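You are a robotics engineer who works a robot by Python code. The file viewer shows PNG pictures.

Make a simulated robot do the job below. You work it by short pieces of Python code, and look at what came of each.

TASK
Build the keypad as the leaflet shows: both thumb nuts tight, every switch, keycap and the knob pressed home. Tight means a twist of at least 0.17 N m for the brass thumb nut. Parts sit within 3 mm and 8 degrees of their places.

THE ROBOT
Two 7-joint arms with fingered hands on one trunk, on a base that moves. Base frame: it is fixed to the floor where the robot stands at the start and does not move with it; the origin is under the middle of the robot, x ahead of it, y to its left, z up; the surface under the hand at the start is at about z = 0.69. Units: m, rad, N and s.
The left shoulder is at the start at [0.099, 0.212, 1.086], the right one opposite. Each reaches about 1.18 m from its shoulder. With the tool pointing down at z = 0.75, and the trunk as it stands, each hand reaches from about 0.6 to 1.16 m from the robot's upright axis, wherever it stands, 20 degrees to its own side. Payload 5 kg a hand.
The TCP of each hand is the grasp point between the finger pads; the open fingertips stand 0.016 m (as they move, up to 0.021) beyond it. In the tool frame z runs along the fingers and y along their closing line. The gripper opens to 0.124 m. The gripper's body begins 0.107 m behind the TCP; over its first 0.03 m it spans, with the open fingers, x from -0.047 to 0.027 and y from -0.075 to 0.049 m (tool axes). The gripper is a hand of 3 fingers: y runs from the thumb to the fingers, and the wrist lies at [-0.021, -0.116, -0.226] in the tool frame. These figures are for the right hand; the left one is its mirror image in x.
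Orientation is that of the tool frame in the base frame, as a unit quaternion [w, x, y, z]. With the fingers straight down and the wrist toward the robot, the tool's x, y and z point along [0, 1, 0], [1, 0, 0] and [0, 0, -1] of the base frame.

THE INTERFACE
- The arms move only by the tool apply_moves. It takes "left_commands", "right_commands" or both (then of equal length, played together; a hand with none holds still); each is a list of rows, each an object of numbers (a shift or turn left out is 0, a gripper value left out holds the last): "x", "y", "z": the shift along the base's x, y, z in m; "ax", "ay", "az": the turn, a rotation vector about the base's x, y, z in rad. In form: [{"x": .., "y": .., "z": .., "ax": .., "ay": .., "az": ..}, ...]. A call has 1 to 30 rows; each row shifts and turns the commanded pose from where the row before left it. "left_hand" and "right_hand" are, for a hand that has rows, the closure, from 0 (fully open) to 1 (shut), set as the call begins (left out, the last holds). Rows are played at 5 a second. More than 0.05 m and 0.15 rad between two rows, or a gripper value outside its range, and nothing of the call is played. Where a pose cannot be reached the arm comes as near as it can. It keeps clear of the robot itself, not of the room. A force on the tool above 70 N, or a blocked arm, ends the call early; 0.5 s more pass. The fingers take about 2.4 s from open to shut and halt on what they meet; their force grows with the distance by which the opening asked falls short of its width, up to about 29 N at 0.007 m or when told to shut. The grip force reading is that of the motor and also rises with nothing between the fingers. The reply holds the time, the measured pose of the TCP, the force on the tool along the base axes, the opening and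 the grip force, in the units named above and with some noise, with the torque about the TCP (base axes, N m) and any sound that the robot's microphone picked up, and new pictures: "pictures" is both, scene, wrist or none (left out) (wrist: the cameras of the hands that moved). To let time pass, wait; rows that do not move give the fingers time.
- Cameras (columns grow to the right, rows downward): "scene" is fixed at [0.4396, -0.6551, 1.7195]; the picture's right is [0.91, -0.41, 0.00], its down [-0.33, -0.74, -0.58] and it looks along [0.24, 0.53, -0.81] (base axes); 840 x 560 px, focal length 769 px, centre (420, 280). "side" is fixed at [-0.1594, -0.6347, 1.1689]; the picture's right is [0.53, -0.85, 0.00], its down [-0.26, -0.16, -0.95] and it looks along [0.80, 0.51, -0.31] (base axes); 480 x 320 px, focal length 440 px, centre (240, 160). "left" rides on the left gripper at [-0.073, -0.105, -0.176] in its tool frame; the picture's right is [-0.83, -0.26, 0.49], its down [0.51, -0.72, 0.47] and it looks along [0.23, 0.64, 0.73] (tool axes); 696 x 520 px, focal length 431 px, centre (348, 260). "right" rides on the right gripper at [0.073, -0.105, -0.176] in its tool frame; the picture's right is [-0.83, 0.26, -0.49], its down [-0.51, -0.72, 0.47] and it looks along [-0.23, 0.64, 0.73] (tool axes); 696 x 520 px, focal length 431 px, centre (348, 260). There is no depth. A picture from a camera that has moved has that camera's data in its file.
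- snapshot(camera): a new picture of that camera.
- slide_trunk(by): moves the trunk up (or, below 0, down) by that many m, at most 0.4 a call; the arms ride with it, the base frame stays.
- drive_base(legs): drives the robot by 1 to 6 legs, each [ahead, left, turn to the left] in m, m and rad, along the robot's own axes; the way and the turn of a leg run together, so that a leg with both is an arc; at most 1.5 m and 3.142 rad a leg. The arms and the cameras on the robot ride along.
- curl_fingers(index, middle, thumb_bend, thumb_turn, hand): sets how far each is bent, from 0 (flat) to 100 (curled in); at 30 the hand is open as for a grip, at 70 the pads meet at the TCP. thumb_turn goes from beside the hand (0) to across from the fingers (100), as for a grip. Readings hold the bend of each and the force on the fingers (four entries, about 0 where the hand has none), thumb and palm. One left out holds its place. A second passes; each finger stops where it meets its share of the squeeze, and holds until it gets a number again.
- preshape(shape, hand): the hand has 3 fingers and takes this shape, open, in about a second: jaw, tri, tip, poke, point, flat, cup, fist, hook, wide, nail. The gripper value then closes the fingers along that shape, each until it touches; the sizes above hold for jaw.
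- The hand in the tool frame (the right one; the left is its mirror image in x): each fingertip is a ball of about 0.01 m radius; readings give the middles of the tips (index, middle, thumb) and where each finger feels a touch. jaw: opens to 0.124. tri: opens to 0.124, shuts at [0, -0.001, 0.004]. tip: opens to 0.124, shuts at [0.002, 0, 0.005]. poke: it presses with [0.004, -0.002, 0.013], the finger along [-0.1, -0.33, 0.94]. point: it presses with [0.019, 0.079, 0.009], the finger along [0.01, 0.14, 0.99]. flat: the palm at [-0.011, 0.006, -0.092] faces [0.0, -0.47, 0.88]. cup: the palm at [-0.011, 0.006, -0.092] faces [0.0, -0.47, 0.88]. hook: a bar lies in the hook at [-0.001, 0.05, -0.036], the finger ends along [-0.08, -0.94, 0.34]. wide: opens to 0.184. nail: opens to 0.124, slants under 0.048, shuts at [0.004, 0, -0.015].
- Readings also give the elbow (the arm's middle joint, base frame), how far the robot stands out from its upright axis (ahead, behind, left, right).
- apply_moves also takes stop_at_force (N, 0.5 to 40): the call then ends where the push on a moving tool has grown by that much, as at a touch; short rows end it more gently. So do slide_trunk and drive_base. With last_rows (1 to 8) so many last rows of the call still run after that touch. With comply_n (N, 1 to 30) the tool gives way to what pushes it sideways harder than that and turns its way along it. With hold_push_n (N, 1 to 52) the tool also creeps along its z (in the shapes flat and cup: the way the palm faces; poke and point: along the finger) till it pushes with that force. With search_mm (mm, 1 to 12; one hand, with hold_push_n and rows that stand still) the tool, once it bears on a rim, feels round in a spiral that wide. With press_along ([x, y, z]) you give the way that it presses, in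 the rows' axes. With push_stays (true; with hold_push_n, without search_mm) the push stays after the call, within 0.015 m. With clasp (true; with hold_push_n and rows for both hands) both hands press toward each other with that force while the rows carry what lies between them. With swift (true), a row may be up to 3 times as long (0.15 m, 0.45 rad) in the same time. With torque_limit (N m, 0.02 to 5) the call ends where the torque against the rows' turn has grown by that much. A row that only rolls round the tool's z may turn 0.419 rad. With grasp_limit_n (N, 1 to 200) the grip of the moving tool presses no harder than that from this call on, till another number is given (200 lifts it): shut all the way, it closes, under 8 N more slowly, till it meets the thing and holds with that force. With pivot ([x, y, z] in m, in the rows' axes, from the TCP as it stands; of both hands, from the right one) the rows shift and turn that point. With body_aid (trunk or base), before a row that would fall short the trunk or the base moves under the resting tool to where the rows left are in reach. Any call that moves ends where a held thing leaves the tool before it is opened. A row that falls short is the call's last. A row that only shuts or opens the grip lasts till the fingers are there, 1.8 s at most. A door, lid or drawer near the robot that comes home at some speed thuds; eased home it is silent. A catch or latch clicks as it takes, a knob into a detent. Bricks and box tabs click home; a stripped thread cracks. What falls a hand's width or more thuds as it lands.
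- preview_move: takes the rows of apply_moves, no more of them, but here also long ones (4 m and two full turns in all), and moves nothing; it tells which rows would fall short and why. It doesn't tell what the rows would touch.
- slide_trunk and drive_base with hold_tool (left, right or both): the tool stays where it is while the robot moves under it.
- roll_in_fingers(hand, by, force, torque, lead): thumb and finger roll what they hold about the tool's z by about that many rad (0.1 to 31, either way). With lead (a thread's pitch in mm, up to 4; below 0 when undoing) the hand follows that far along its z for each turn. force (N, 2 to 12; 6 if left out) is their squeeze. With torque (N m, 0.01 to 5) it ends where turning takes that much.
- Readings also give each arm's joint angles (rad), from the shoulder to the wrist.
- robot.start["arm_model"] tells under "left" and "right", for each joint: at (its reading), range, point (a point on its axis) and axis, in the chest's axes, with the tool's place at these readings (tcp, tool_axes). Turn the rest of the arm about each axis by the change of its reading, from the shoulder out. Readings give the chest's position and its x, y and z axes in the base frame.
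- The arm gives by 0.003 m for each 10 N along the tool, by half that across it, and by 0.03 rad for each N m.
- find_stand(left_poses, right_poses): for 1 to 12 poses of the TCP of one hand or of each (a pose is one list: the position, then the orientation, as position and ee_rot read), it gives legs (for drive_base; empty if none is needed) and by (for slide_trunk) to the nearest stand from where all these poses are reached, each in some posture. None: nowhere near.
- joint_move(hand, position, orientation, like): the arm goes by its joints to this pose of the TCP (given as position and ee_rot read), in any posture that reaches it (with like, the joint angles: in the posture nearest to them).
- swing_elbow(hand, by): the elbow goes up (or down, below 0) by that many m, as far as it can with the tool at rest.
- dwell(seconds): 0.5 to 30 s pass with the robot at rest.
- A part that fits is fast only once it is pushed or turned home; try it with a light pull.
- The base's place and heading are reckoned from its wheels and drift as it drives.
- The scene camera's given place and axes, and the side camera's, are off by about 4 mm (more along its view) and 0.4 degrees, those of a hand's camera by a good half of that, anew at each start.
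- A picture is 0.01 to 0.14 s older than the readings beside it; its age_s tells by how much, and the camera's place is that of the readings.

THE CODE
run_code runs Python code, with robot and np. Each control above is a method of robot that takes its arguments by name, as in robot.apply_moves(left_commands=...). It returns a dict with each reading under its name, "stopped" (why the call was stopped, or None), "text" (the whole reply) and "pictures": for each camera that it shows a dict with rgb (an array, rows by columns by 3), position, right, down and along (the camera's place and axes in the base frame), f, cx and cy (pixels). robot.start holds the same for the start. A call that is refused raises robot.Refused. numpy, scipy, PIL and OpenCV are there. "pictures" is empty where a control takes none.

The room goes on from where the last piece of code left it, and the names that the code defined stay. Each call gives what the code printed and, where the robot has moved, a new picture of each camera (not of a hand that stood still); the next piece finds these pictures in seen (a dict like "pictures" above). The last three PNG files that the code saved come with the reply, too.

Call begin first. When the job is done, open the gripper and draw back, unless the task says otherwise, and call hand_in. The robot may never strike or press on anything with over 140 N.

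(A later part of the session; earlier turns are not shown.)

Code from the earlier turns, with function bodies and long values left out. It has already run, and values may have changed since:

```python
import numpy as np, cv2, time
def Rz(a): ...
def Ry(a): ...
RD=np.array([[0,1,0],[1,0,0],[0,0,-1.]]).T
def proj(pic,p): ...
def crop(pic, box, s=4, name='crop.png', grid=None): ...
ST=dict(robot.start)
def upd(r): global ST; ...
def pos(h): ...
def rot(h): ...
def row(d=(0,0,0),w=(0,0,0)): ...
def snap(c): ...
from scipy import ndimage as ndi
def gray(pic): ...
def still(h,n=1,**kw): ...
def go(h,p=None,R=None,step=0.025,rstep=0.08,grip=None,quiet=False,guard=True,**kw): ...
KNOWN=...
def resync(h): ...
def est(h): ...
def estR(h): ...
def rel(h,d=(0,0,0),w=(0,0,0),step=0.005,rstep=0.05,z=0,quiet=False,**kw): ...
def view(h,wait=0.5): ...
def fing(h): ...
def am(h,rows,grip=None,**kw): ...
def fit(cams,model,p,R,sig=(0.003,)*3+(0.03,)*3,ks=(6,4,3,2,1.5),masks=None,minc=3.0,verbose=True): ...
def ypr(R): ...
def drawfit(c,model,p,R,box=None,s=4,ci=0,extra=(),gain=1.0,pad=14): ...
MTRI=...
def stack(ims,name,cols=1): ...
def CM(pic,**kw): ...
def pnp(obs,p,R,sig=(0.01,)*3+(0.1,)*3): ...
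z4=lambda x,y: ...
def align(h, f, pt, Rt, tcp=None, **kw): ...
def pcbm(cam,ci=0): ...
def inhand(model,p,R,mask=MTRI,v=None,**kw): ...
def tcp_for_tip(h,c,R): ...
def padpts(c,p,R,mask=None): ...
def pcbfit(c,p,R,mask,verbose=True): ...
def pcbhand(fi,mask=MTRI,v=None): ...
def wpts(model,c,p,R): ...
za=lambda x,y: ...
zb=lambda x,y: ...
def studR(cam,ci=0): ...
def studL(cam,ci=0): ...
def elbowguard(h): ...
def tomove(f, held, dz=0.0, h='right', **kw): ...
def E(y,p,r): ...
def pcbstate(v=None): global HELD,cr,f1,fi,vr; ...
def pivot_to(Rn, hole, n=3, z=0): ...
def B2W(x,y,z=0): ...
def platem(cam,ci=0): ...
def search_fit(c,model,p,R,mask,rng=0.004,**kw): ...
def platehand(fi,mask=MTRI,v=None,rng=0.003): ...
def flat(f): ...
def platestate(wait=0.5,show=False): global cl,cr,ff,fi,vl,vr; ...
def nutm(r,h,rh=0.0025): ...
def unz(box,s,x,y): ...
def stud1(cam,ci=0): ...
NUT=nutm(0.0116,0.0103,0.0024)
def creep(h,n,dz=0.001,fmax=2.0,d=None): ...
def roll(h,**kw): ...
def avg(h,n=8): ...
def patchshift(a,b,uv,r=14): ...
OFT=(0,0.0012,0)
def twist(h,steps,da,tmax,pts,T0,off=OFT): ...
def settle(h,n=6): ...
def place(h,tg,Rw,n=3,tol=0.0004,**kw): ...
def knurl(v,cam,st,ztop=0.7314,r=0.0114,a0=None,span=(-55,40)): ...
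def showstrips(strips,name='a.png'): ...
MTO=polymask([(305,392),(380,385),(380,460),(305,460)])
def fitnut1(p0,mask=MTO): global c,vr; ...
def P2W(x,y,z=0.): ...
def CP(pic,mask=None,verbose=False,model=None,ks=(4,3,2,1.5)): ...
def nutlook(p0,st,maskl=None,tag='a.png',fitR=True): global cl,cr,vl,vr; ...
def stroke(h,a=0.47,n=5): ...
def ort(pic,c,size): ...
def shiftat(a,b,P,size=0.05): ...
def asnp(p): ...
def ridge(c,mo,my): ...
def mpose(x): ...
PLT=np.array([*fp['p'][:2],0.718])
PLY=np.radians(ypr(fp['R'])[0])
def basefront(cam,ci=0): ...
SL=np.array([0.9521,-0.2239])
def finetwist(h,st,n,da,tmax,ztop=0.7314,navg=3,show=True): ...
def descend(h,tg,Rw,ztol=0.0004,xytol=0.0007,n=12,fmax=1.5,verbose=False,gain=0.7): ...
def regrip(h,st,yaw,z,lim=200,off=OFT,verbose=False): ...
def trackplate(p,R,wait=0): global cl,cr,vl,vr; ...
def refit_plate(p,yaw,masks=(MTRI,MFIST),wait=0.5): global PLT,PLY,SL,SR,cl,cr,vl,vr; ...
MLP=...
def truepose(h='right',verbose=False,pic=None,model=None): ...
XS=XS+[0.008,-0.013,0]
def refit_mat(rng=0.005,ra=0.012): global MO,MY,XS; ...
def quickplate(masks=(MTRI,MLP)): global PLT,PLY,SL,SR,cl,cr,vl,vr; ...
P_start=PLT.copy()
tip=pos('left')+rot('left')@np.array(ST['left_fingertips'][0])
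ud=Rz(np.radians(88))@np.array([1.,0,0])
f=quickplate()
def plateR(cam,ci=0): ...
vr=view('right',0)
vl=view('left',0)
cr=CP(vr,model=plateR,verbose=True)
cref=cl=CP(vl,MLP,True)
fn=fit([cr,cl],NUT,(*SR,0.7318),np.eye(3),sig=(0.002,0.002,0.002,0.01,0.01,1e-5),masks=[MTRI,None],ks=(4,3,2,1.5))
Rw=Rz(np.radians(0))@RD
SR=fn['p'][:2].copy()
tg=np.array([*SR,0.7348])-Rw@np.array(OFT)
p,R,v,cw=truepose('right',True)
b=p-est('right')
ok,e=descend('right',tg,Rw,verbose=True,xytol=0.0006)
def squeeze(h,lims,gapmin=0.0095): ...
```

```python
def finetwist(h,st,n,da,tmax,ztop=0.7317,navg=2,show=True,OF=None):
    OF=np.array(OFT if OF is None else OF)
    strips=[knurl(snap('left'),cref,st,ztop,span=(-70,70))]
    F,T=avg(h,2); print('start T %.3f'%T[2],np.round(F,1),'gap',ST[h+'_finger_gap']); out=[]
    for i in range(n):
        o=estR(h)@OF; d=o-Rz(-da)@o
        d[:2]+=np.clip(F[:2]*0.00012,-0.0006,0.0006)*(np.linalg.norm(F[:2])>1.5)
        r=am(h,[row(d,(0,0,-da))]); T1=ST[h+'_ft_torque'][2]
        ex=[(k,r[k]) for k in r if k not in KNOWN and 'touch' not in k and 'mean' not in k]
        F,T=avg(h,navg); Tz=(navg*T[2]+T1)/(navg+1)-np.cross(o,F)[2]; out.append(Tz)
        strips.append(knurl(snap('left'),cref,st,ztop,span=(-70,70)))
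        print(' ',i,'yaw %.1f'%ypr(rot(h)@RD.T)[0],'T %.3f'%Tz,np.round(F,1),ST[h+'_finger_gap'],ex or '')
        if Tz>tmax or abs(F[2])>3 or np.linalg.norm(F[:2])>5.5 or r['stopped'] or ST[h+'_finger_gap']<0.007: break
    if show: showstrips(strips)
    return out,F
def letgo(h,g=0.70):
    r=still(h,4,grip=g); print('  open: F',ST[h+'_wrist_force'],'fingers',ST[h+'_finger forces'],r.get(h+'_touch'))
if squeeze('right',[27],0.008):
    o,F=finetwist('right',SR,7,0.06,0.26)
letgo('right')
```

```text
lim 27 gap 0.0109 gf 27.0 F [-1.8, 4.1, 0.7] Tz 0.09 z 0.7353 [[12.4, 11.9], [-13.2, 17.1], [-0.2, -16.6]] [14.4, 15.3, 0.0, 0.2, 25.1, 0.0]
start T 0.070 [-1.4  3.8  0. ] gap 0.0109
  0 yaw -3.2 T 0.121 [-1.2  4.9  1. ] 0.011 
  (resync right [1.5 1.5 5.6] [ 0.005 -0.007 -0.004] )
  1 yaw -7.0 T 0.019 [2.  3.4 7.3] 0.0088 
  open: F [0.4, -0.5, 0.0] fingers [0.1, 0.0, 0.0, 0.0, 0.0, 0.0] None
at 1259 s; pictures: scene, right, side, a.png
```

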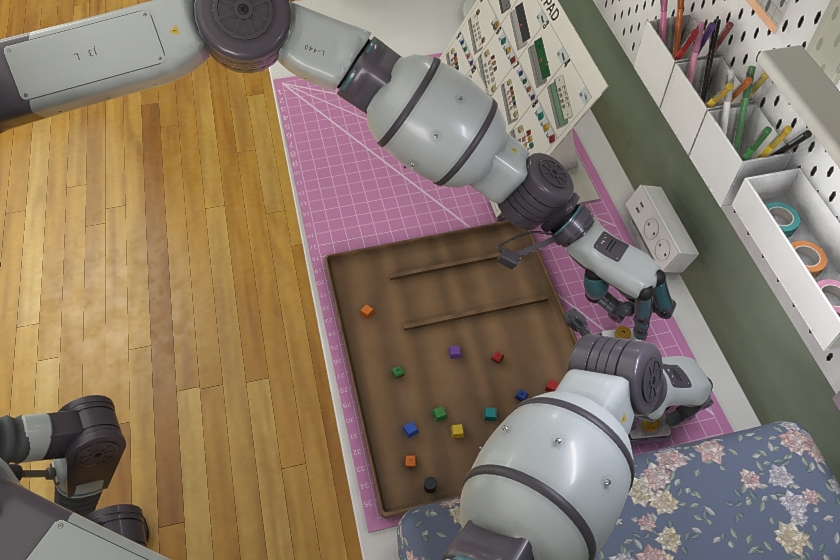

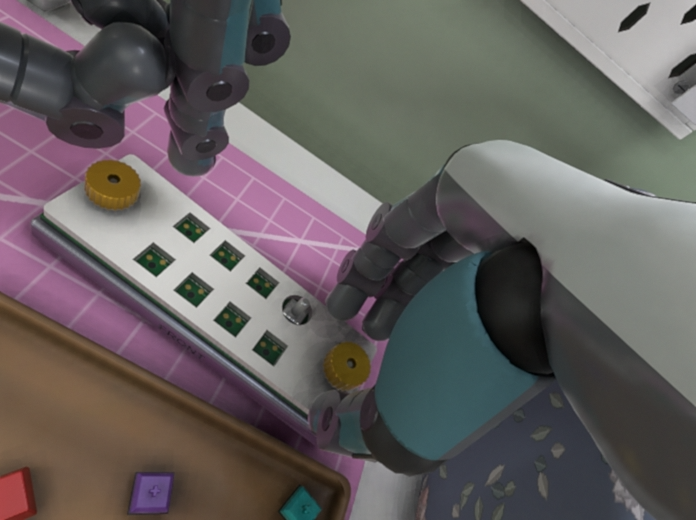

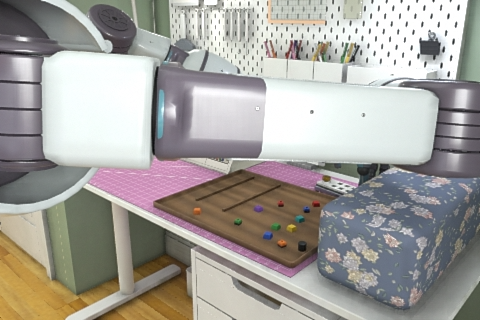

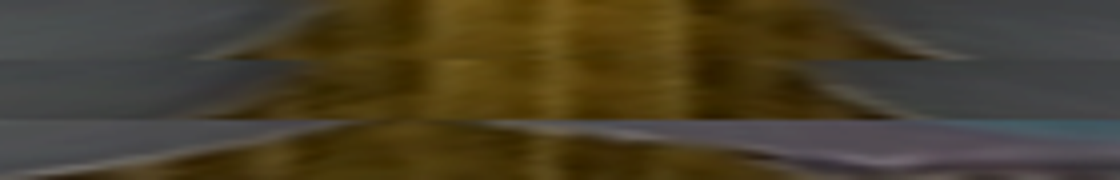

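```python
rel('right',(0,0,0.03),step=0.006,quiet=True,stop_at_force=3); resync('right')
upd(robot.preshape(shape='tip',hand='right')); still('right',6,grip=0.72)
f=quickplate(); print(f['p'],np.round(ypr(f['R']),1),f['inl'])
vr=view('right',0); vl=view('left',0); cr=CP(vr,model=plateR); cref=cl=CP(vl,MLP)
SR=P2W(-0.0003,-0.0735)[:2]
Rw=Rz(np.radians(-3))@Ry(np.radians(-1.5))@RD; OFP=np.array([0.001,-0.0010,0.0045]); tg=np.array([*SR,0.7340-0.0045])-Rw@OFP
p,R,v,cw=truepose('right'); b=p-est('right'); print(b)
go('right',tg-b+[0,0,0.02],Rw,step=0.005,stop_at_force=3,quiet=True)
p,R,v,cw=truepose('right'); b=p-est('right'); print(b)
go('right',tg-b+[0,0,0.005],Rw,step=0.005,stop_at_force=3)
ok,e=descend('right',tg,Rw,verbose=True,xytol=0.0005)
vr=view('right',0); vl=view('left',0); cr=CP(vr,model=plateR); cref=cl=CP(vl,MLP)
fn=fit([cr,cl],NUT,(*SR,0.7318),np.eye(3),sig=(0.002,0.002,0.002,0.01,0.01,1e-5),masks=[MTO,None],ks=(4,3,2,1.5))
p,R,v,cw=truepose('right',pic=vr); print('nut in tool',R.T@(fn['p']-p)); fing('right')
u_=proj(cl,fn['p']).astype(int)
stack([drawfit(cr,NUT,fn['p'],fn['R'],box=(270,280,410,420),s=5),drawfit(cl,NUT,fn['p'],fn['R'],box=(u_[0]-70,u_[1]-60,u_[0]+70,u_[1]+80),s=5,gain=1.5)],'a.png',2)
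```

```text
(resync right [-2.4 -3.2 -5.4] [-0.005  0.002  0.   ] )
[ 0.9498 -0.2912  0.7173] [-18.   -0.5  -0.2] 555
[ 0.0012 -0.0011 -0.0008]
[ 0.0004 -0.0013 -0.0004]
R t=1267.8 p=[ 0.927  -0.3593  0.7393] est=[ 0.9271 -0.3602  0.7394] F=[0.5, 0.9, 0.3] T=[0.01, 0.03, -0.01] gap=0.0336 gf=0.1 elz=1.04 eR=[0.004, 0.003, 0.001]
   e [ 0.3 -0.9 -4.1] [-0.006 -0.004  0.001] [0.08 0.03 0.08] 198
   e [ 0.8 -0.1 -2.2] [-0.006 -0.004  0.001] [-0.16 -0.08  0.37] 196
   e [-0.5 -0.6 -0.2] [-0.006 -0.004  0.001] [ 0.29 -0.26 -0.18] 191
   e [-0.2  0.3 -0. ] [-0.006 -0.004  0.001] [-0.02  0.12 -0.01] 192
  descend 3 err [-0.2  0.3 -0. ] [-0.006 -0.004  0.001] F [-0.02  0.12 -0.01] ok
  fit p [ 0.9269 -0.3614  0.7317] ypr [0.   0.22 0.28] dx [ 0.2 -0.4 -0.1  4.9  3.8 -0. ] inl 90/108 med 0.30 sd [0.16 0.2  0.22 8.25 8.47 0.01]
nut in tool [ 0.0009 -0.001   0.0023]
  tips [[0.0013, 0.0268, 0.0049], [-0.0134, -0.005, -0.0566], [-0.0001, -0.0288, 0.0036]] forces [0.0, 0.0, 0.0, 0.0, 0.0, 0.1] gap 0.0336 gf 0.0
at 1271 s; pictures: scene, right, side, a.png
```

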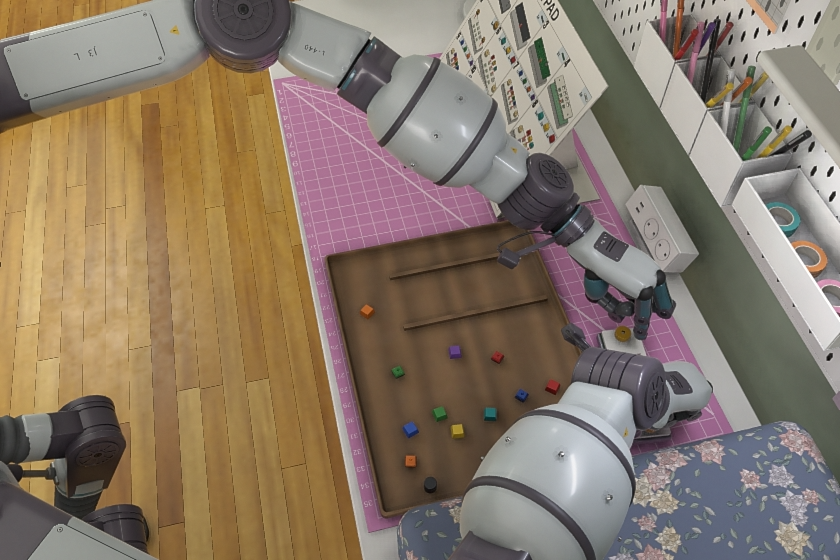

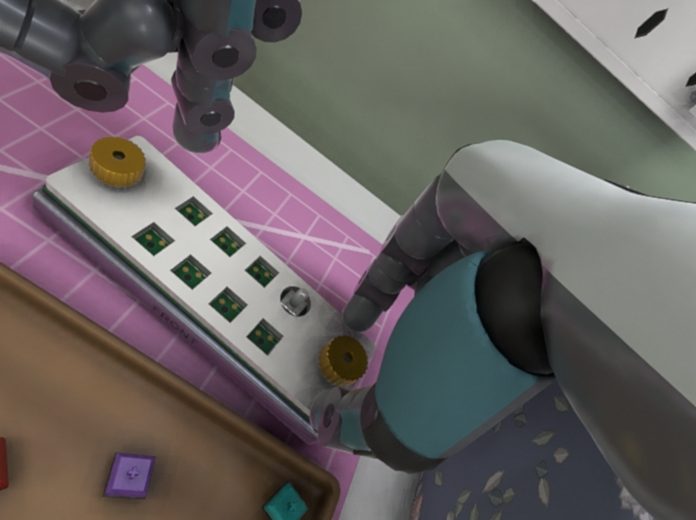

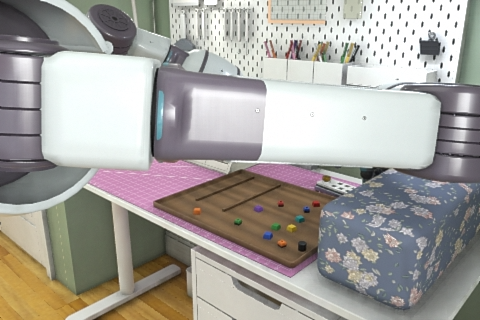

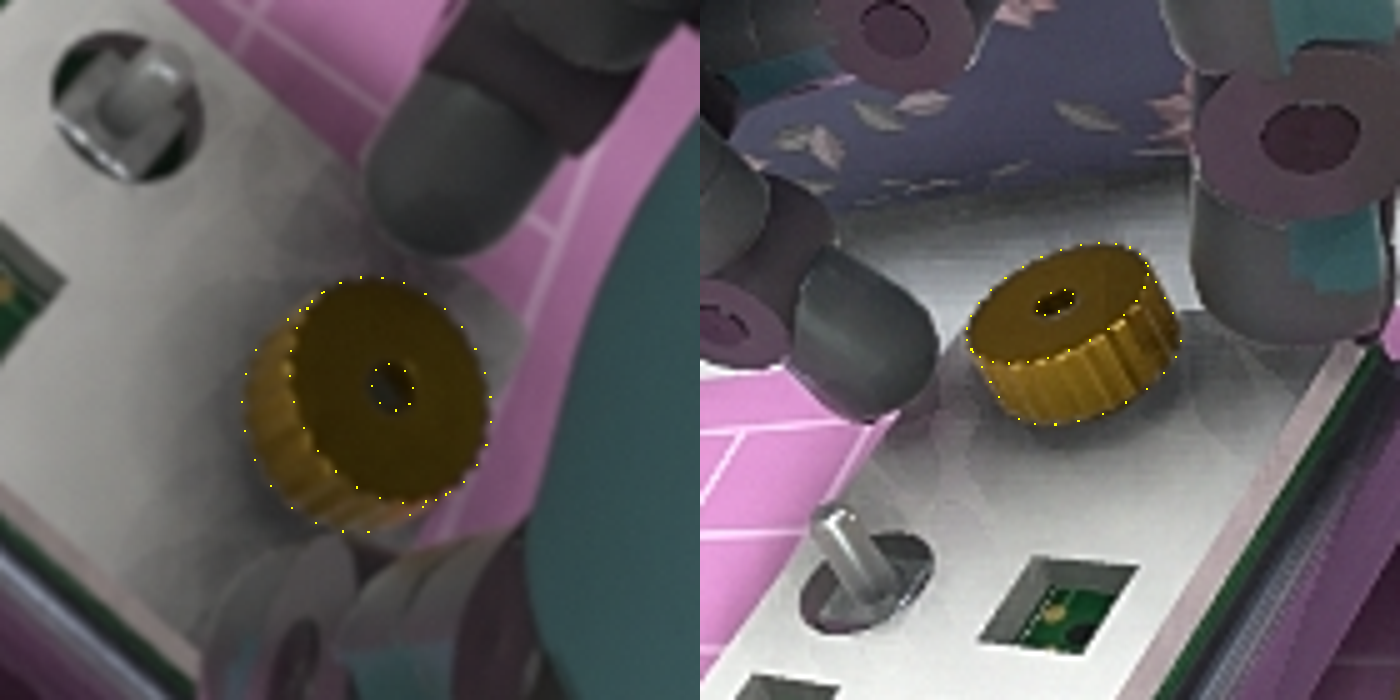

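```python
def tiptwist(h,st,n,da,tmax,navg=2,yieldk=0.0):
    strips=[knurl(snap('left'),cref,st,0.7317,span=(-70,70))]; out=[]; F=np.zeros(3)
    for i in range(n):
        o=estR(h)@OFP; o[2]=0; d=o-Rz(-da)@o
        ey=estR(h)[:,1].copy(); ey[2]=0; d+=ey*np.clip((F@ey)*0.00012,-0.0005,0.0005)*(abs(F@ey)>1.5)
        r=am(h,[row(d,(0,0,-da))]); T1=ST[h+'_ft_torque'][2]
        ex=[(k,r[k]) for k in r if k not in KNOWN and 'touch' not in k and 'mean' not in k]
        F,T=avg(h,navg); Tz=(navg*T[2]+T1)/(navg+1)-np.cross(o,F)[2]; out.append(Tz)
        strips.append(knurl(snap('left'),cref,st,0.7317,span=(-70,70))); t=np.array(ST[h+'_fingertips'])
        print(' ',i,'yaw %.1f'%ypr(rot(h)@RD.T)[0],'T %.3f'%Tz,np.round(F,1),ST[h+'_finger_gap'],np.round(t[[0,2]]*1000,1).tolist(),ST.get(h+'_touch'),ex or '')
        if Tz>tmax or abs(F[2])>3 or np.linalg.norm(F[:2])>5.5 or r['stopped']: break
    showstrips(strips)
    return out
if squeeze('right',[12,20,200],0.009):
    o=tiptwist('right',SR,7,0.055,0.25)
letgo('right')
```

```text
lim 12 gap 0.0141 gf 11.7 F [1.9, 2.1, -0.4] Tz 0.02 z 0.736 [[2.8, 14.3], [-13.1, -3.0], [0.7, -16.9]] [11.6, 0.0, 0.0, 0.1, 9.8, 0.0]
   lim 20 gap 0.0127 gf 19.6 F [1.2, 1.6, -0.7] Tz 0.08 z 0.7361 [[2.8, 14.3], [-13.1, -3.0], [-1.5, -17.0]] [19.6, 0.0, 0.0, 0.1, 17.7, 0.0]
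   lim 200 gap 0.0119 gf 29.2 F [0.4, 2.1, 0.5] Tz 0.1 z 0.736 [[2.8, 14.3], [-13.1, -3.0], [-1.5, -17.0]] [26.6, 0.0, 0.0, 0.0, 25.2, 0.0]
  0 yaw -6.0 T 0.142 [-1.1  3.4  0.2] 0.0115 [[2.6, 14.1, 4.3], [-2.3, -17.2, 3.7]] [[0.0026, 0.0107, 0.0049], None, [0.0005, -0.0131, 0.0027]] 
  1 yaw -9.0 T 0.177 [ 2.   2.4 -0.2] 0.0114 [[2.5, 16.1, 5.1], [-1.1, -17.1, 2.5]] [[0.0037, 0.0113, 0.0053], None, [0.0013, -0.0134, 0.0031]] 
  (resync right [ 0.7 -3.   3.5] [-0.006 -0.003 -0.01 ] )
  2 yaw -12.9 T -0.025 [ 1.2 -4.3  1.4] 0.0007 [[3.9, 7.5, 4.1], [-3.1, -4.7, 3.2]] [[0.0037, 0.0113, 0.0053], None, [0.0013, -0.0134, 0.0031]] 
  3 yaw -15.5 T -0.045 [ 1.8 -5.4  1.8] 0.0007 [[3.9, 7.5, 4.1], [-3.1, -4.7, 3.2]] [[0.0037, 0.0113, 0.0053], None, [0.0013, -0.0134, 0.0031]] 
  open: F [0.7, 0.5, 0.0] fingers [0.0, 0.0, 0.0, 0.0, 0.0, 0.1] None
at 1285 s; pictures: scene, right, side, a.png
```

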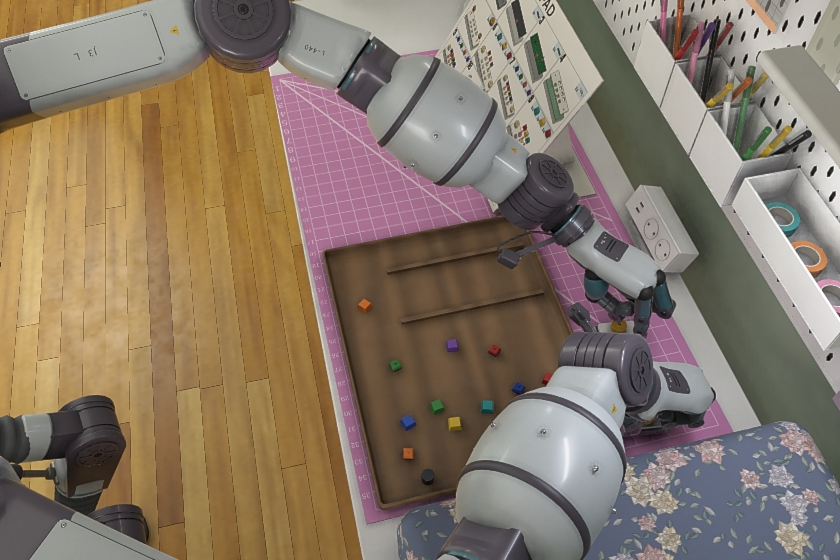

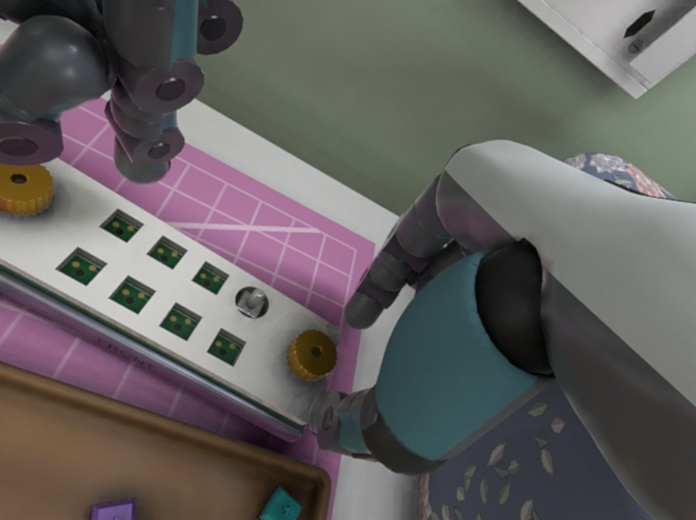

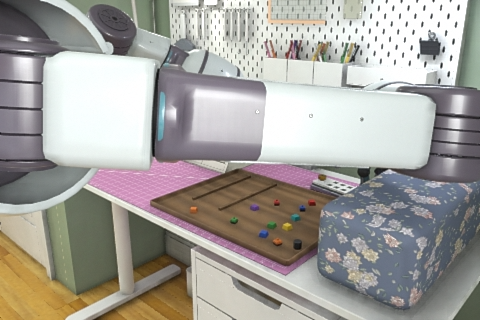

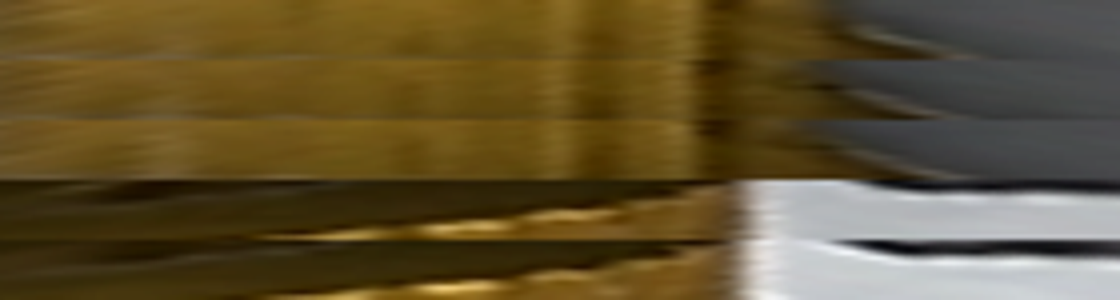

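```python
rel('right',(0,0,0.035),step=0.006,quiet=True,stop_at_force=3); resync('right')
go('left',est('left')+[0.0,0.016,0.0],None,quiet=True)
XS=XS+[0,0.013,0]; refit_mat(0.007,0.015)
vr=view('right'); cr=CM(vr)
def findplate(masks=(MTRI,MLP),rng=0.018):
    # coarse search by edge strength, then a fit
    global PLT,PLY,SR,SL,vr,vl,cr,cl
    vr=view('right'); vl=view('left',0); cr=CM(vr,verbose=False); cl=CM(vl,verbose=False)
    M=np.vstack(platem(np.array([0,0,1.]),0))[:,:3]; G=[]
    for c,m in zip((cr,cl),masks):
        g=ndi.gaussian_gradient_magnitude(gray(c),1.6); g=np.sqrt(g)*(~m); G.append(g)
    best=[]
    for da in np.arange(-0.09,0.091,0.015):
        Q=M@Rz(PLY+da).T+PLT
        for dx in np.arange(-rng,rng+1e-4,0.0015):
            for dy in np.arange(-rng,rng+1e-4,0.0015):
                s=0
                for c,g in zip((cr,cl),G):
                    uv=np.round(proj(c,Q+[dx,dy,0])).astype(int); ok=(uv[:,0]>=0)&(uv[:,0]<696)&(uv[:,1]>=0)&(uv[:,1]<520); s+=g[uv[ok,1],uv[ok,0]].sum()
                best.append((s,dx,dy,da))
    s,dx,dy,da=max(best)
    f=fit([cr,cl],platem,PLT+[dx,dy,0],Rz(PLY+da),sig=(0.003,0.003,0.001,0.01,0.01,0.03),masks=list(masks),ks=(4,3,2,1.5))
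    PLT=np.array([*f['p'][:2],0.718]); PLY=np.radians(ypr(f['R'])[0]); SR=P2W(-0.0003,-0.0737)[:2]; SL=P2W(0,0.074)[:2]
    return f
f=findplate(); print(SR)
upd(robot.preshape(shape='tri',hand='right')); still('right',6,grip=0.73)
def tri_at(st,yaw,z=0.7340,tilt=-1.5,off=(-0.0006,0.0010,0.0045)):
    global cref,OFC
    OFC=np.array(off)
    Rw=Rz(np.radians(yaw))@Ry(np.radians(tilt))@RD; tg=np.array([*st,z-0.0045])-Rw@OFC
    p,R,v,cw=truepose('right'); b=p-est('right')
    if est('right')[2]>0.75:
        go('right',tg-b+[0,0,0.02],Rw,step=0.005,stop_at_force=3,quiet=True); p,R,v,cw=truepose('right'); b=p-est('right')
    go('right',tg-b+[0,0,0.005],Rw,step=0.005,quiet=True)
    ok,e=descend('right',tg,Rw,xytol=0.0005)
    cref=CP(view('left',0),MLP)
    return ok and abs(e[2])<0.0007
if tri_at(SR,0): print(squeeze('right',[14,20,24,27],0.0085))
```

```text
mat [10.74 10.21 13.19] 2768.1884765625
  mat x [ 0.5 -1.8 -0.3  0.1 -0.7 -0.7] n 129 med 0.17 sd [0.45 0.41 0.32 1.38 1.64 0.7 ]
  fit p [ 0.9511 -0.2776  0.7175] ypr [-17.91  -0.31  -0.17] dx [-0.2  0.1 -0.5 -4.5 -4.3  2.5] inl 552/624 med 0.15 sd [0.05 0.05 0.07 1.62 1.7  1.26]
[ 0.9281 -0.3477]
  descend 3 err [-0.2 -0.4  0.4] [-0.    -0.004  0.005] F [-0.26 -0.59 -0.07] ok
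   lim 14 gap 0.0084 gf 13.9 F [0.8, 2.5, 0.3] Tz 0.03 z 0.7333 [[11.3, 7.6], [-13.1, 12.4], [0.4, -16.5]] [7.5, 6.3, 0.0, 0.0, 9.7, 0.0]
False
at 1302 s; pictures: scene, right, left, side
```

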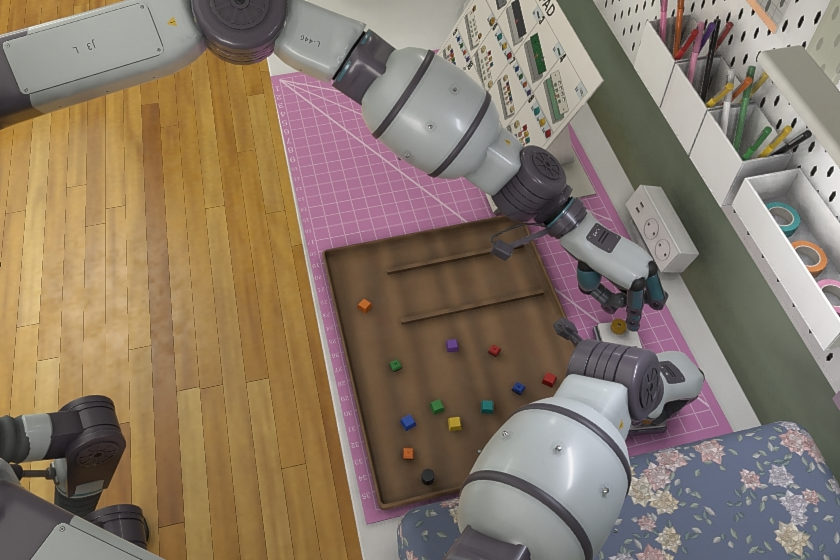

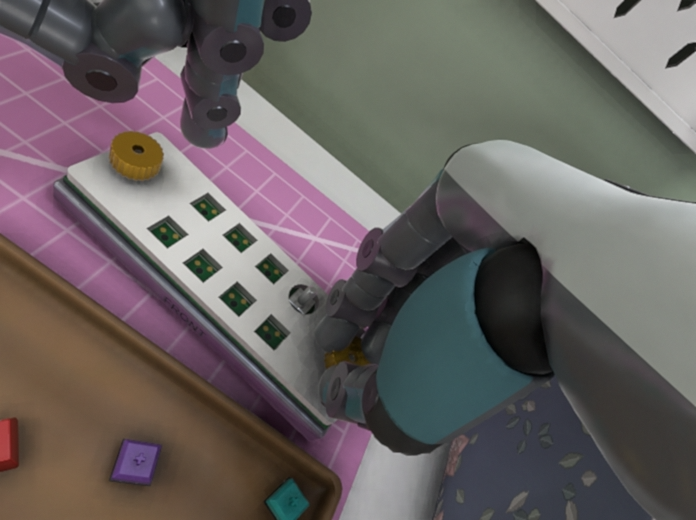

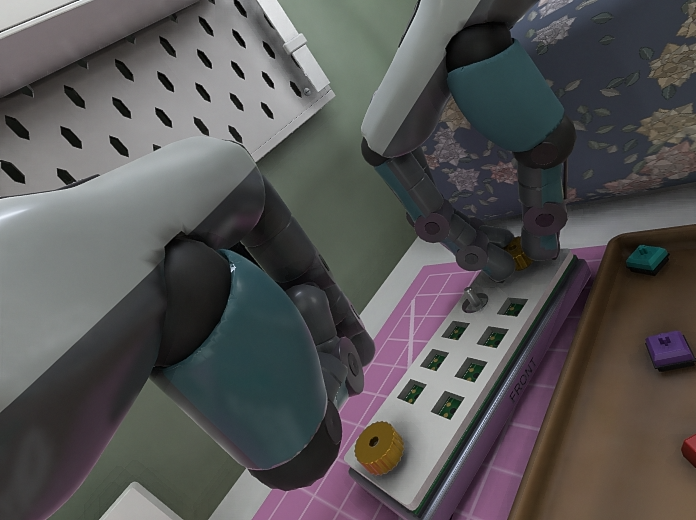

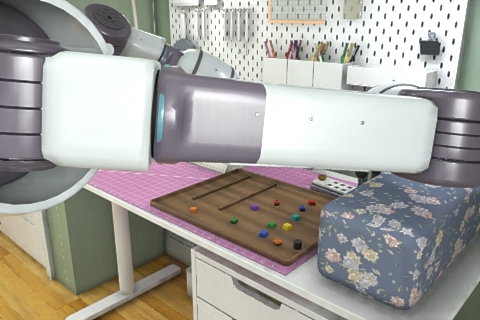

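```python
vr=view('right',0); vl=view('left',0); cr=CP(vr,model=plateR,verbose=True); cl=CP(vl,MLP,True)
fing('right'); print(ST['right_touch'],ST['right_bend'])
p,R,v,cw=truepose('right',pic=vr); tips=np.array(ST['right_fingertips'])@R.T+p; print(tips-[*SR,0.7317])
u_=proj(cl,[*SR,0.7317]).astype(int)
stack([drawfit(cr,NUT,np.array([*SR,0.7317]),np.eye(3),box=(290,300,400,410),s=7,gain=1.6,extra=[tips]),drawfit(cl,NUT,np.array([*SR,0.7317]),np.eye(3),box=(u_[0]-55,u_[1]-55,u_[0]+55,u_[1]+55),s=7,gain=1.8,extra=[tips])],'a.png',2)
```

```text
fit p [ 0.9508 -0.2778  0.7182] ypr [-17.77  -0.01  -0.  ] dx [-0.3 -0.1  0.2 -0.1 -0.2  2.4] inl 182/202 med 0.17 sd [0.2  0.06 0.3  1.89 1.85 1.99]
  fit p [ 0.9504 -0.2769  0.7183] ypr [-17.78  -0.01  -0.  ] dx [-0.6  0.7  0.3 -0.1 -0.2  2.2] inl 275/320 med 0.07 sd [0.19 0.22 0.24 1.62 1.48 1.75]
  tips [[0.0113, 0.0076, 0.0043], [-0.0131, 0.0124, 0.0037], [0.0004, -0.0165, 0.0032]] forces [7.5, 6.3, 0.0, 0.0, 9.7, 0.0] gap 0.0084 gf 13.9
[[0.0094, 0.0059, 0.005], [-0.0111, 0.0079, 0.0035], [-0.0008, -0.011, 0.0032]] [70.0, 69.0, 65.0, 100.0]
[[ 0.0069  0.0127 -0.002 ]
 [ 0.0116 -0.0117 -0.0013]
 [-0.0173  0.002  -0.0015]]
at 1302 s; pictures: a.png
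```

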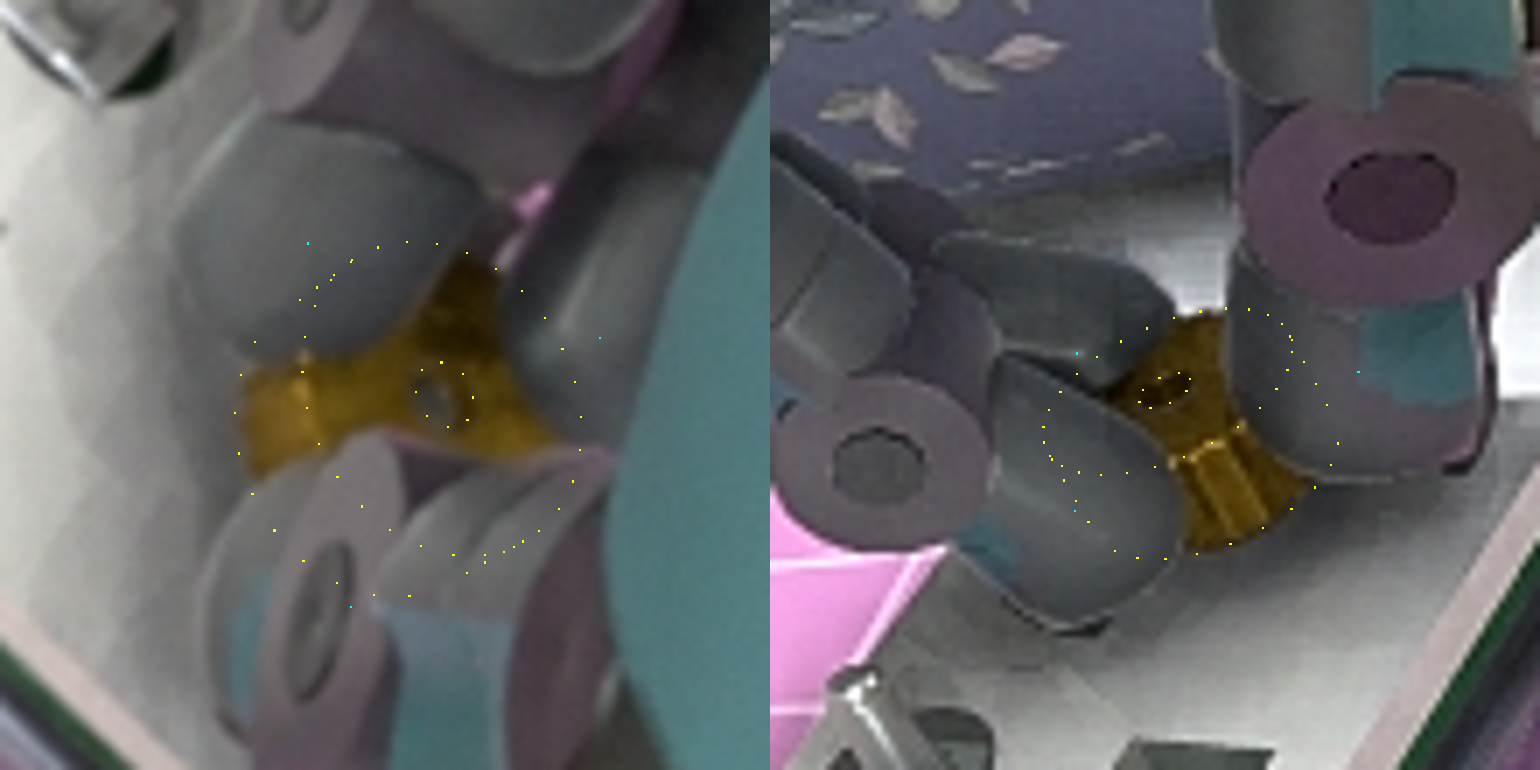

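```python
if squeeze('right',[18,21],0.005):
    def finetwist(h,st,n,da,tmax,ztop=0.7317,navg=2,show=True,gapmin=0.004):
        strips=[knurl(snap('left'),cref,st,ztop,span=(-70,70))]; out=[]; F=np.array(ST[h+'_mean force'])
        for i in range(n):
            o=estR(h)@OFC; o[2]=0; d=o-Rz(-da)@o
            d[:2]+=np.clip(F[:2]*0.0001,-0.0005,0.0005)*(np.linalg.norm(F[:2])>2)
            r=am(h,[row(d,(0,0,-da))]); T1=ST[h+'_ft_torque'][2]
            ex=[(k,r[k]) for k in r if k not in KNOWN and 'touch' not in k and 'mean' not in k]
            F,T=avg(h,navg); Tz=(navg*T[2]+T1)/(navg+1)-np.cross(o,F)[2]; out.append(Tz)
            strips.append(knurl(snap('left'),cref,st,ztop,span=(-70,70))); t=np.array(ST[h+'_fingertips'])
            print(' ',i,'yaw %.1f'%ypr(rot(h)@RD.T)[0],'T %.3f'%Tz,np.round(F,1),ST[h+'_finger_gap'],np.round(t[:,:2]*1000,1).tolist(),ST[h+'_finger forces'],ex or '')
            if Tz>tmax or abs(F[2])>3 or np.linalg.norm(F[:2])>5.5 or r['stopped'] or ST[h+'_finger_gap']<gapmin: break
        if show: showstrips(strips)
        return out,F
    o,F=finetwist('right',SR,7,0.055,0.25)
letgo('right')
```

```text
lim 18 gap 0.0096 gf 17.6 F [1.1, 1.8, -0.2] Tz 0.06 z 0.7329 [[12.2, 6.6], [-13.1, 11.0], [0.1, -16.2]] [8.5, 8.0, 0.0, 0.0, 13.4, 0.0]
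   lim 21 gap 0.0079 gf 21.3 F [-0.5, 3.3, -0.1] Tz 0.05 z 0.7332 [[12.0, 6.9], [-13.1, 11.0], [0.1, -16.2]] [8.9, 10.2, 0.0, 0.0, 14.7, 0.0]
  0 yaw -3.2 T -0.014 [-0.2  0.9  1. ] 0.0045 [[13.1, 7.1], [-13.0, 9.1], [-0.1, -15.9]] [11.3, 13.1, 0.0, 0.0, 11.4, 0.1] 
  1 yaw -6.3 T -0.005 [-1.2  2.3  0.8] 0.0053 [[12.7, 5.9], [-13.6, 8.7], [0.1, -15.2]] [12.0, 11.1, 0.0, 0.0, 18.4, 0.1] 
  2 yaw -9.5 T 0.019 [-2.   2.6  1.3] 0.0054 [[12.7, 5.9], [-13.6, 8.7], [0.1, -15.2]] [11.8, 11.0, 0.0, 0.0, 17.6, 0.0] 
  3 yaw -12.7 T 0.003 [-0.7  0.6  0.7] 0.0053 [[12.7, 5.9], [-12.9, 9.5], [0.7, -15.3]] [15.2, 16.3, 0.1, 0.1, 11.0, 0.0] 
  4 yaw -15.7 T -0.003 [-0.2 -0.5  0. ] 0.0057 [[12.7, 5.9], [-12.8, 11.4], [-1.4, -15.4]] [18.5, 21.2, 0.0, 0.0, 10.3, 0.0] 
  5 yaw -19.0 T 0.024 [-1.8  1.   0.6] 0.0026 [[12.7, 3.3], [-12.7, 10.8], [-0.6, -13.6]] [12.5, 15.0, 0.1, 0.0, 13.9, 0.0] 
  open: F [0.3, -0.1, 0.3] fingers [0.0, 0.0, 0.0, 0.1, 0.0, 0.0] None
at 1315 s; pictures: scene, right, side, a.png
```

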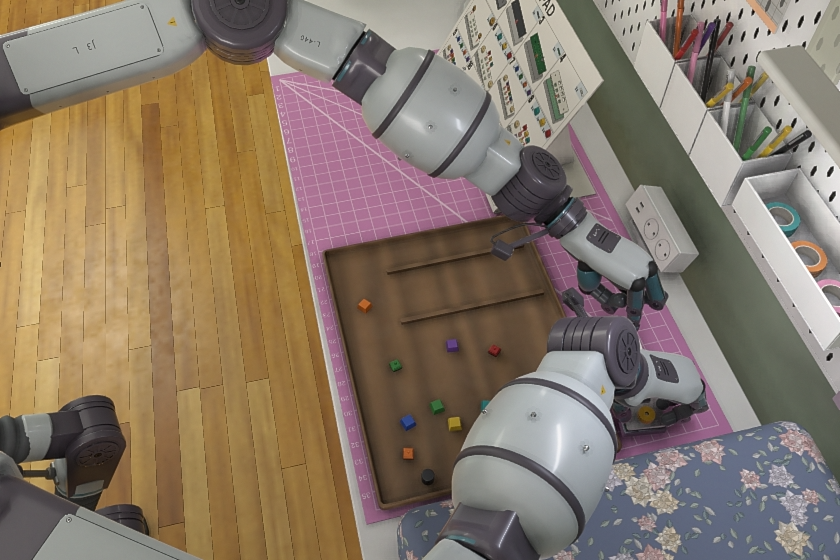

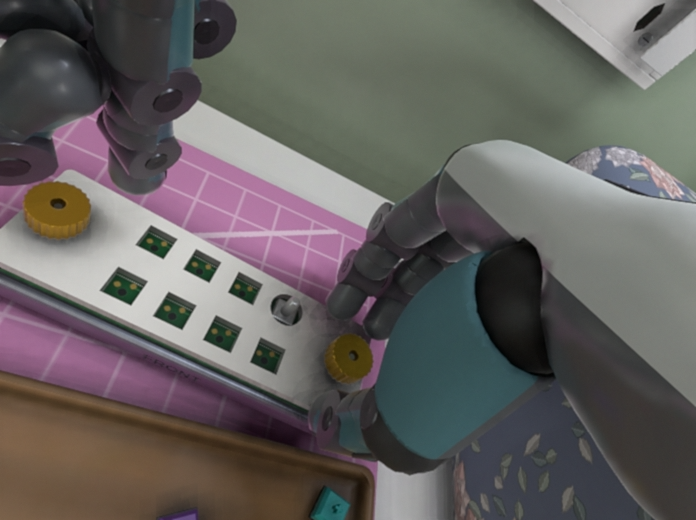

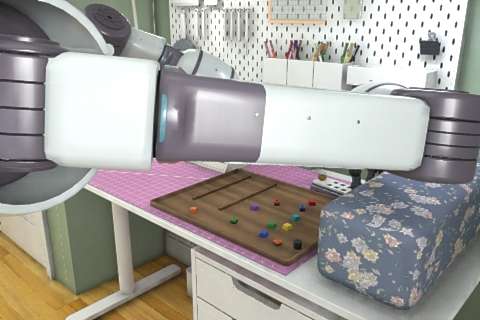

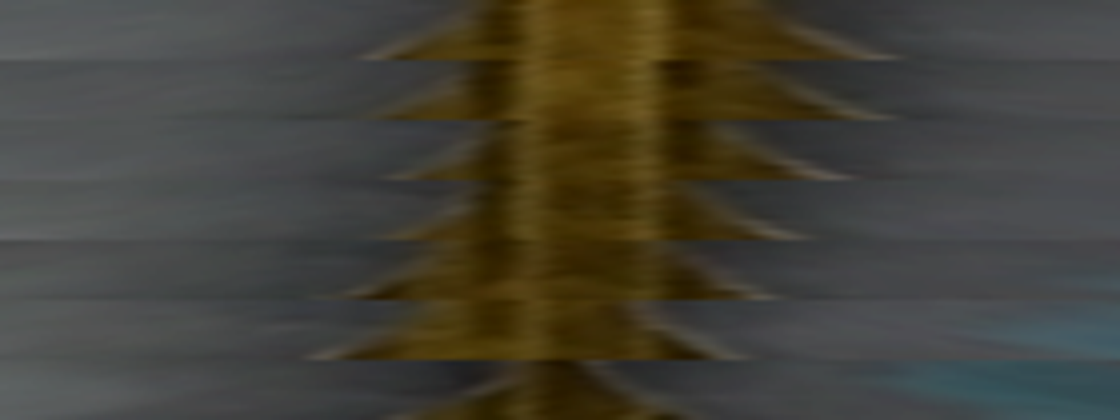

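```python
rel('right',(0,0,0.03),step=0.006,quiet=True,stop_at_force=3); resync('right')
go('left',est('left')+[0.01,0.05,0.0],None,quiet=True)
upd(robot.preshape(shape='tip',hand='right')); still('right',6,grip=0.72)
f=findplate(rng=0.006); print(SR)
PR=[]
def probe(yaw,z,lim=8):
    ok=tri_at(SR,yaw,z,tilt=0,off=(0.001,-0.001,0.0045))
    r=still('right',5,grip=1.0,grasp_limit_n=lim); F,T=avg('right',3); v=view('right',0); t=np.array(ST['right_fingertips'])
    p,R,_,cw=truepose('right',pic=v)
    PR.append((yaw,z,v))
    print('yaw',yaw,'z %.4f'%p[2],'gap',ST['right_finger_gap'],'T %.3f'%T[2],np.round(F,1),np.round(t[[0,2]]*1000,1).tolist(),'idx',patchshift(PR[0][2],v,(352,330),11),'th',patchshift(PR[0][2],v,(335,388),13))
    still('right',4,grip=0.72)
for yaw in (18,9,0,-9,-18,-27,-36): probe(yaw,0.7348)
stack([crop(np.clip(p[2]['rgb']*1.5,0,255),(305,305,395,410),4,None) for p in PR],'a.png',4)
```

```text
fit p [ 0.9511 -0.2776  0.7176] ypr [-17.85  -0.24  -0.1 ] dx [ 0.   0.1 -0.4 -2.9 -3.4  1. ] inl 553/628 med 0.17 sd [0.06 0.06 0.08 1.55 1.77 1.31]
[ 0.9282 -0.3476]
  descend 3 err [ 0.1 -0.4 -0.3] [-0.004  0.001  0.003] F [ 0.24 -0.52  0.39] ok
yaw 18 z 0.7350 gap 0.0167 T -0.037 [ 1.4 -0.4 -0.4] [[2.8, 17.4, 5.7], [0.4, -20.9, 3.7]] idx (array([-0.02,  0.01]), 1.0) th (array([0.01, 0.  ]), 1.0)
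  descend 2 err [ 0.2 -0.4 -0.3] [ 0.003 -0.001  0.   ] F [-0.09  0.07 -0.22] ok
yaw 9 z 0.7351 gap 0.0176 T 0.013 [-0.5 -1.1 -0.2] [[3.5, 17.7, 4.8], [-0.2, -20.2, 4.3]] idx (array([ 0.54, -1.18]), 0.98) th (array([ 0.68, -2.03]), 0.95)
  descend 3 err [-0.1 -0.3  0.3] [ 0.001 -0.002 -0.003] F [ 0.22 -0.43 -0.04] ok
yaw 0 z 0.7347 gap 0.0098 T 0.010 [0.7 0.4 0.4] [[2.8, 14.0, 4.9], [0.3, -16.5, 3.4]] idx (array([-0.37,  4.17]), 0.97) th (array([ 2.7 , -7.08]), 0.88)
  descend 2 err [ 0.3 -0.1 -0.2] [-0.003 -0.     0.001] F [-0.2   0.06 -0.19] ok
yaw -9 z 0.7346 gap 0.0208 T -0.003 [ 1.2 -0.9 -0.1] [[2.4, 18.2, 5.2], [-0.3, -20.7, 3.4]] idx (array([ 1.54, -1.96]), 0.96) th (array([0.02, 2.13]), 0.91)
  descend 2 err [-0.2  0.  -0.2] [ 0.001 -0.004  0.002] F [-0.24  0.02  0.11] ok
yaw -18 z 0.7346 gap 0.0199 T -0.053 [ 0.7 -1.4 -0.1] [[2.3, 16.3, 3.9], [-0.7, -21.6, 2.8]] idx (array([ 1.16, -1.2 ]), 0.9) th (array([-0.55,  2.25]), 0.87)
  descend 3 err [0.1 0.2 0.1] [-0.003 -0.002  0.001] F [-0.24 -0.07 -0.13] ok
yaw -27 z 0.7348 gap 0.0163 T 0.000 [-1.  -0.1  0.3] [[2.2, 17.6, 4.9], [-0.2, -20.2, 3.9]] idx (array([ 1.85, -1.13]), 0.83) th (array([ 0.36, -0.85]), 0.89)
  descend 3 err [ 0.1 -0.1 -0.1] [ 0.    -0.002  0.005] F [-0.08 -0.06 -0.33] ok
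yaw -36 z 0.7345 gap 0.02 T -0.020 [-1.3  0.8 -0.1] [[2.0, 16.7, 4.7], [-0.1, -19.7, 2.8]] idx (array([ 1.51, -1.43]), 0.84) th (array([ 0.94, -0.76]), 0.89)
at 1394 s; pictures: scene, right, left, side, a.png
```

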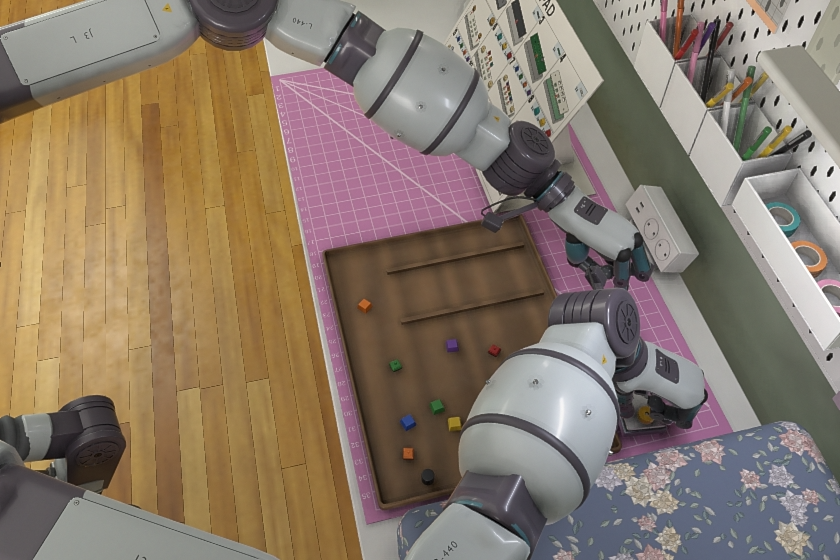

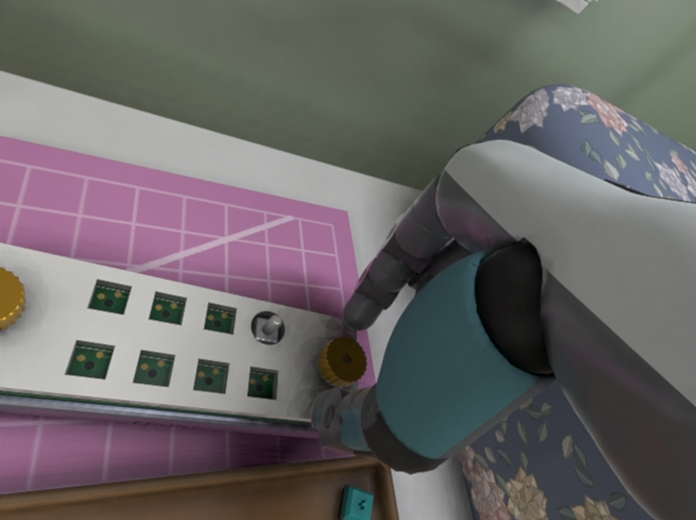

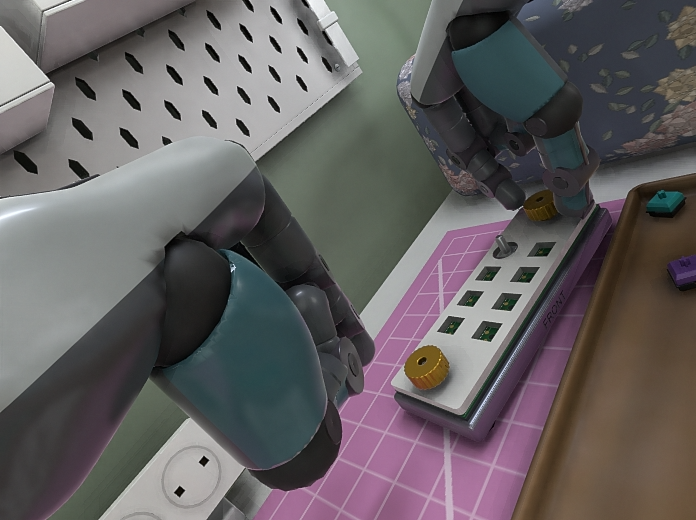

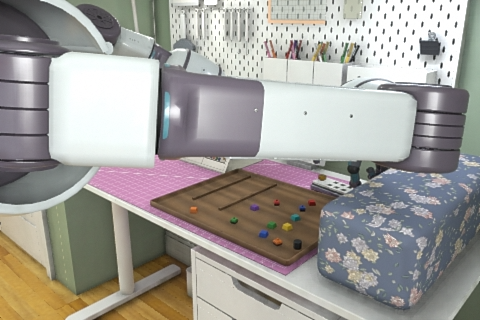

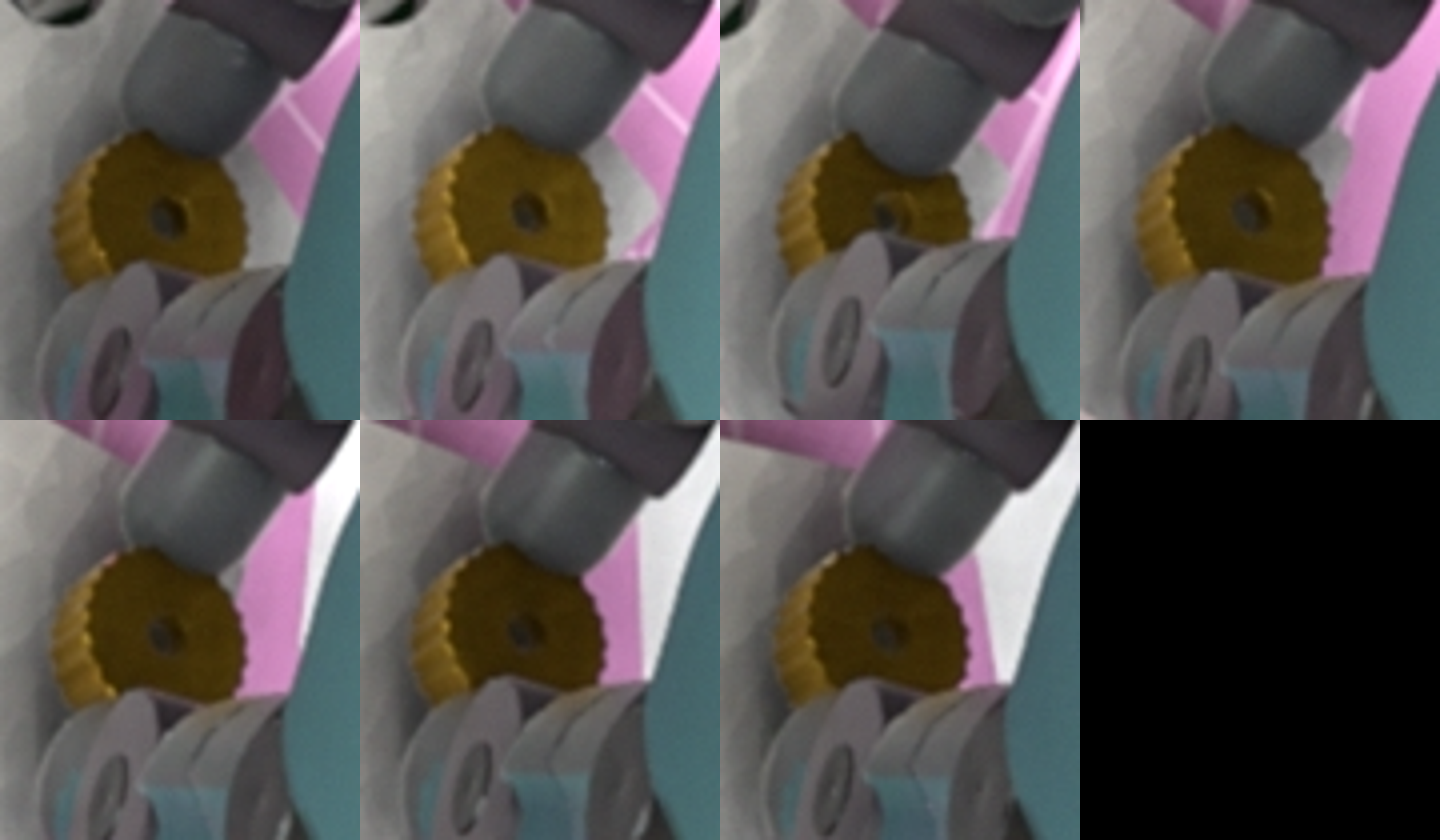

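```python
rel('right',(0,0,0.03),step=0.006,quiet=True,stop_at_force=3); resync('right')
go('left',est('left')+[-0.01,-0.045,0.0],None,quiet=True) if False else None
go('right',None,Rz(np.radians(5))@RD,quiet=True)
go('left',est('left')+[-0.01,-0.045,0.0],None,quiet=True)
upd(robot.preshape(shape='tri',hand='right')); still('right',6,grip=0.73)
if tri_at(SR,16,0.7345,tilt=0,off=(-0.0003,0.0012,0.0045)):
    if squeeze('right',[20,200],0.008):
        o,F=finetwist('right',SR,8,0.05,0.25,gapmin=0.006)
    letgo('right')
```

```text
descend 7 err [0.1 0.1 0.7] [-0.002 -0.006  0.002] F [ 0.11  0.06 -0.48] ok
at 1414 s; pictures: scene, right, left, side
```

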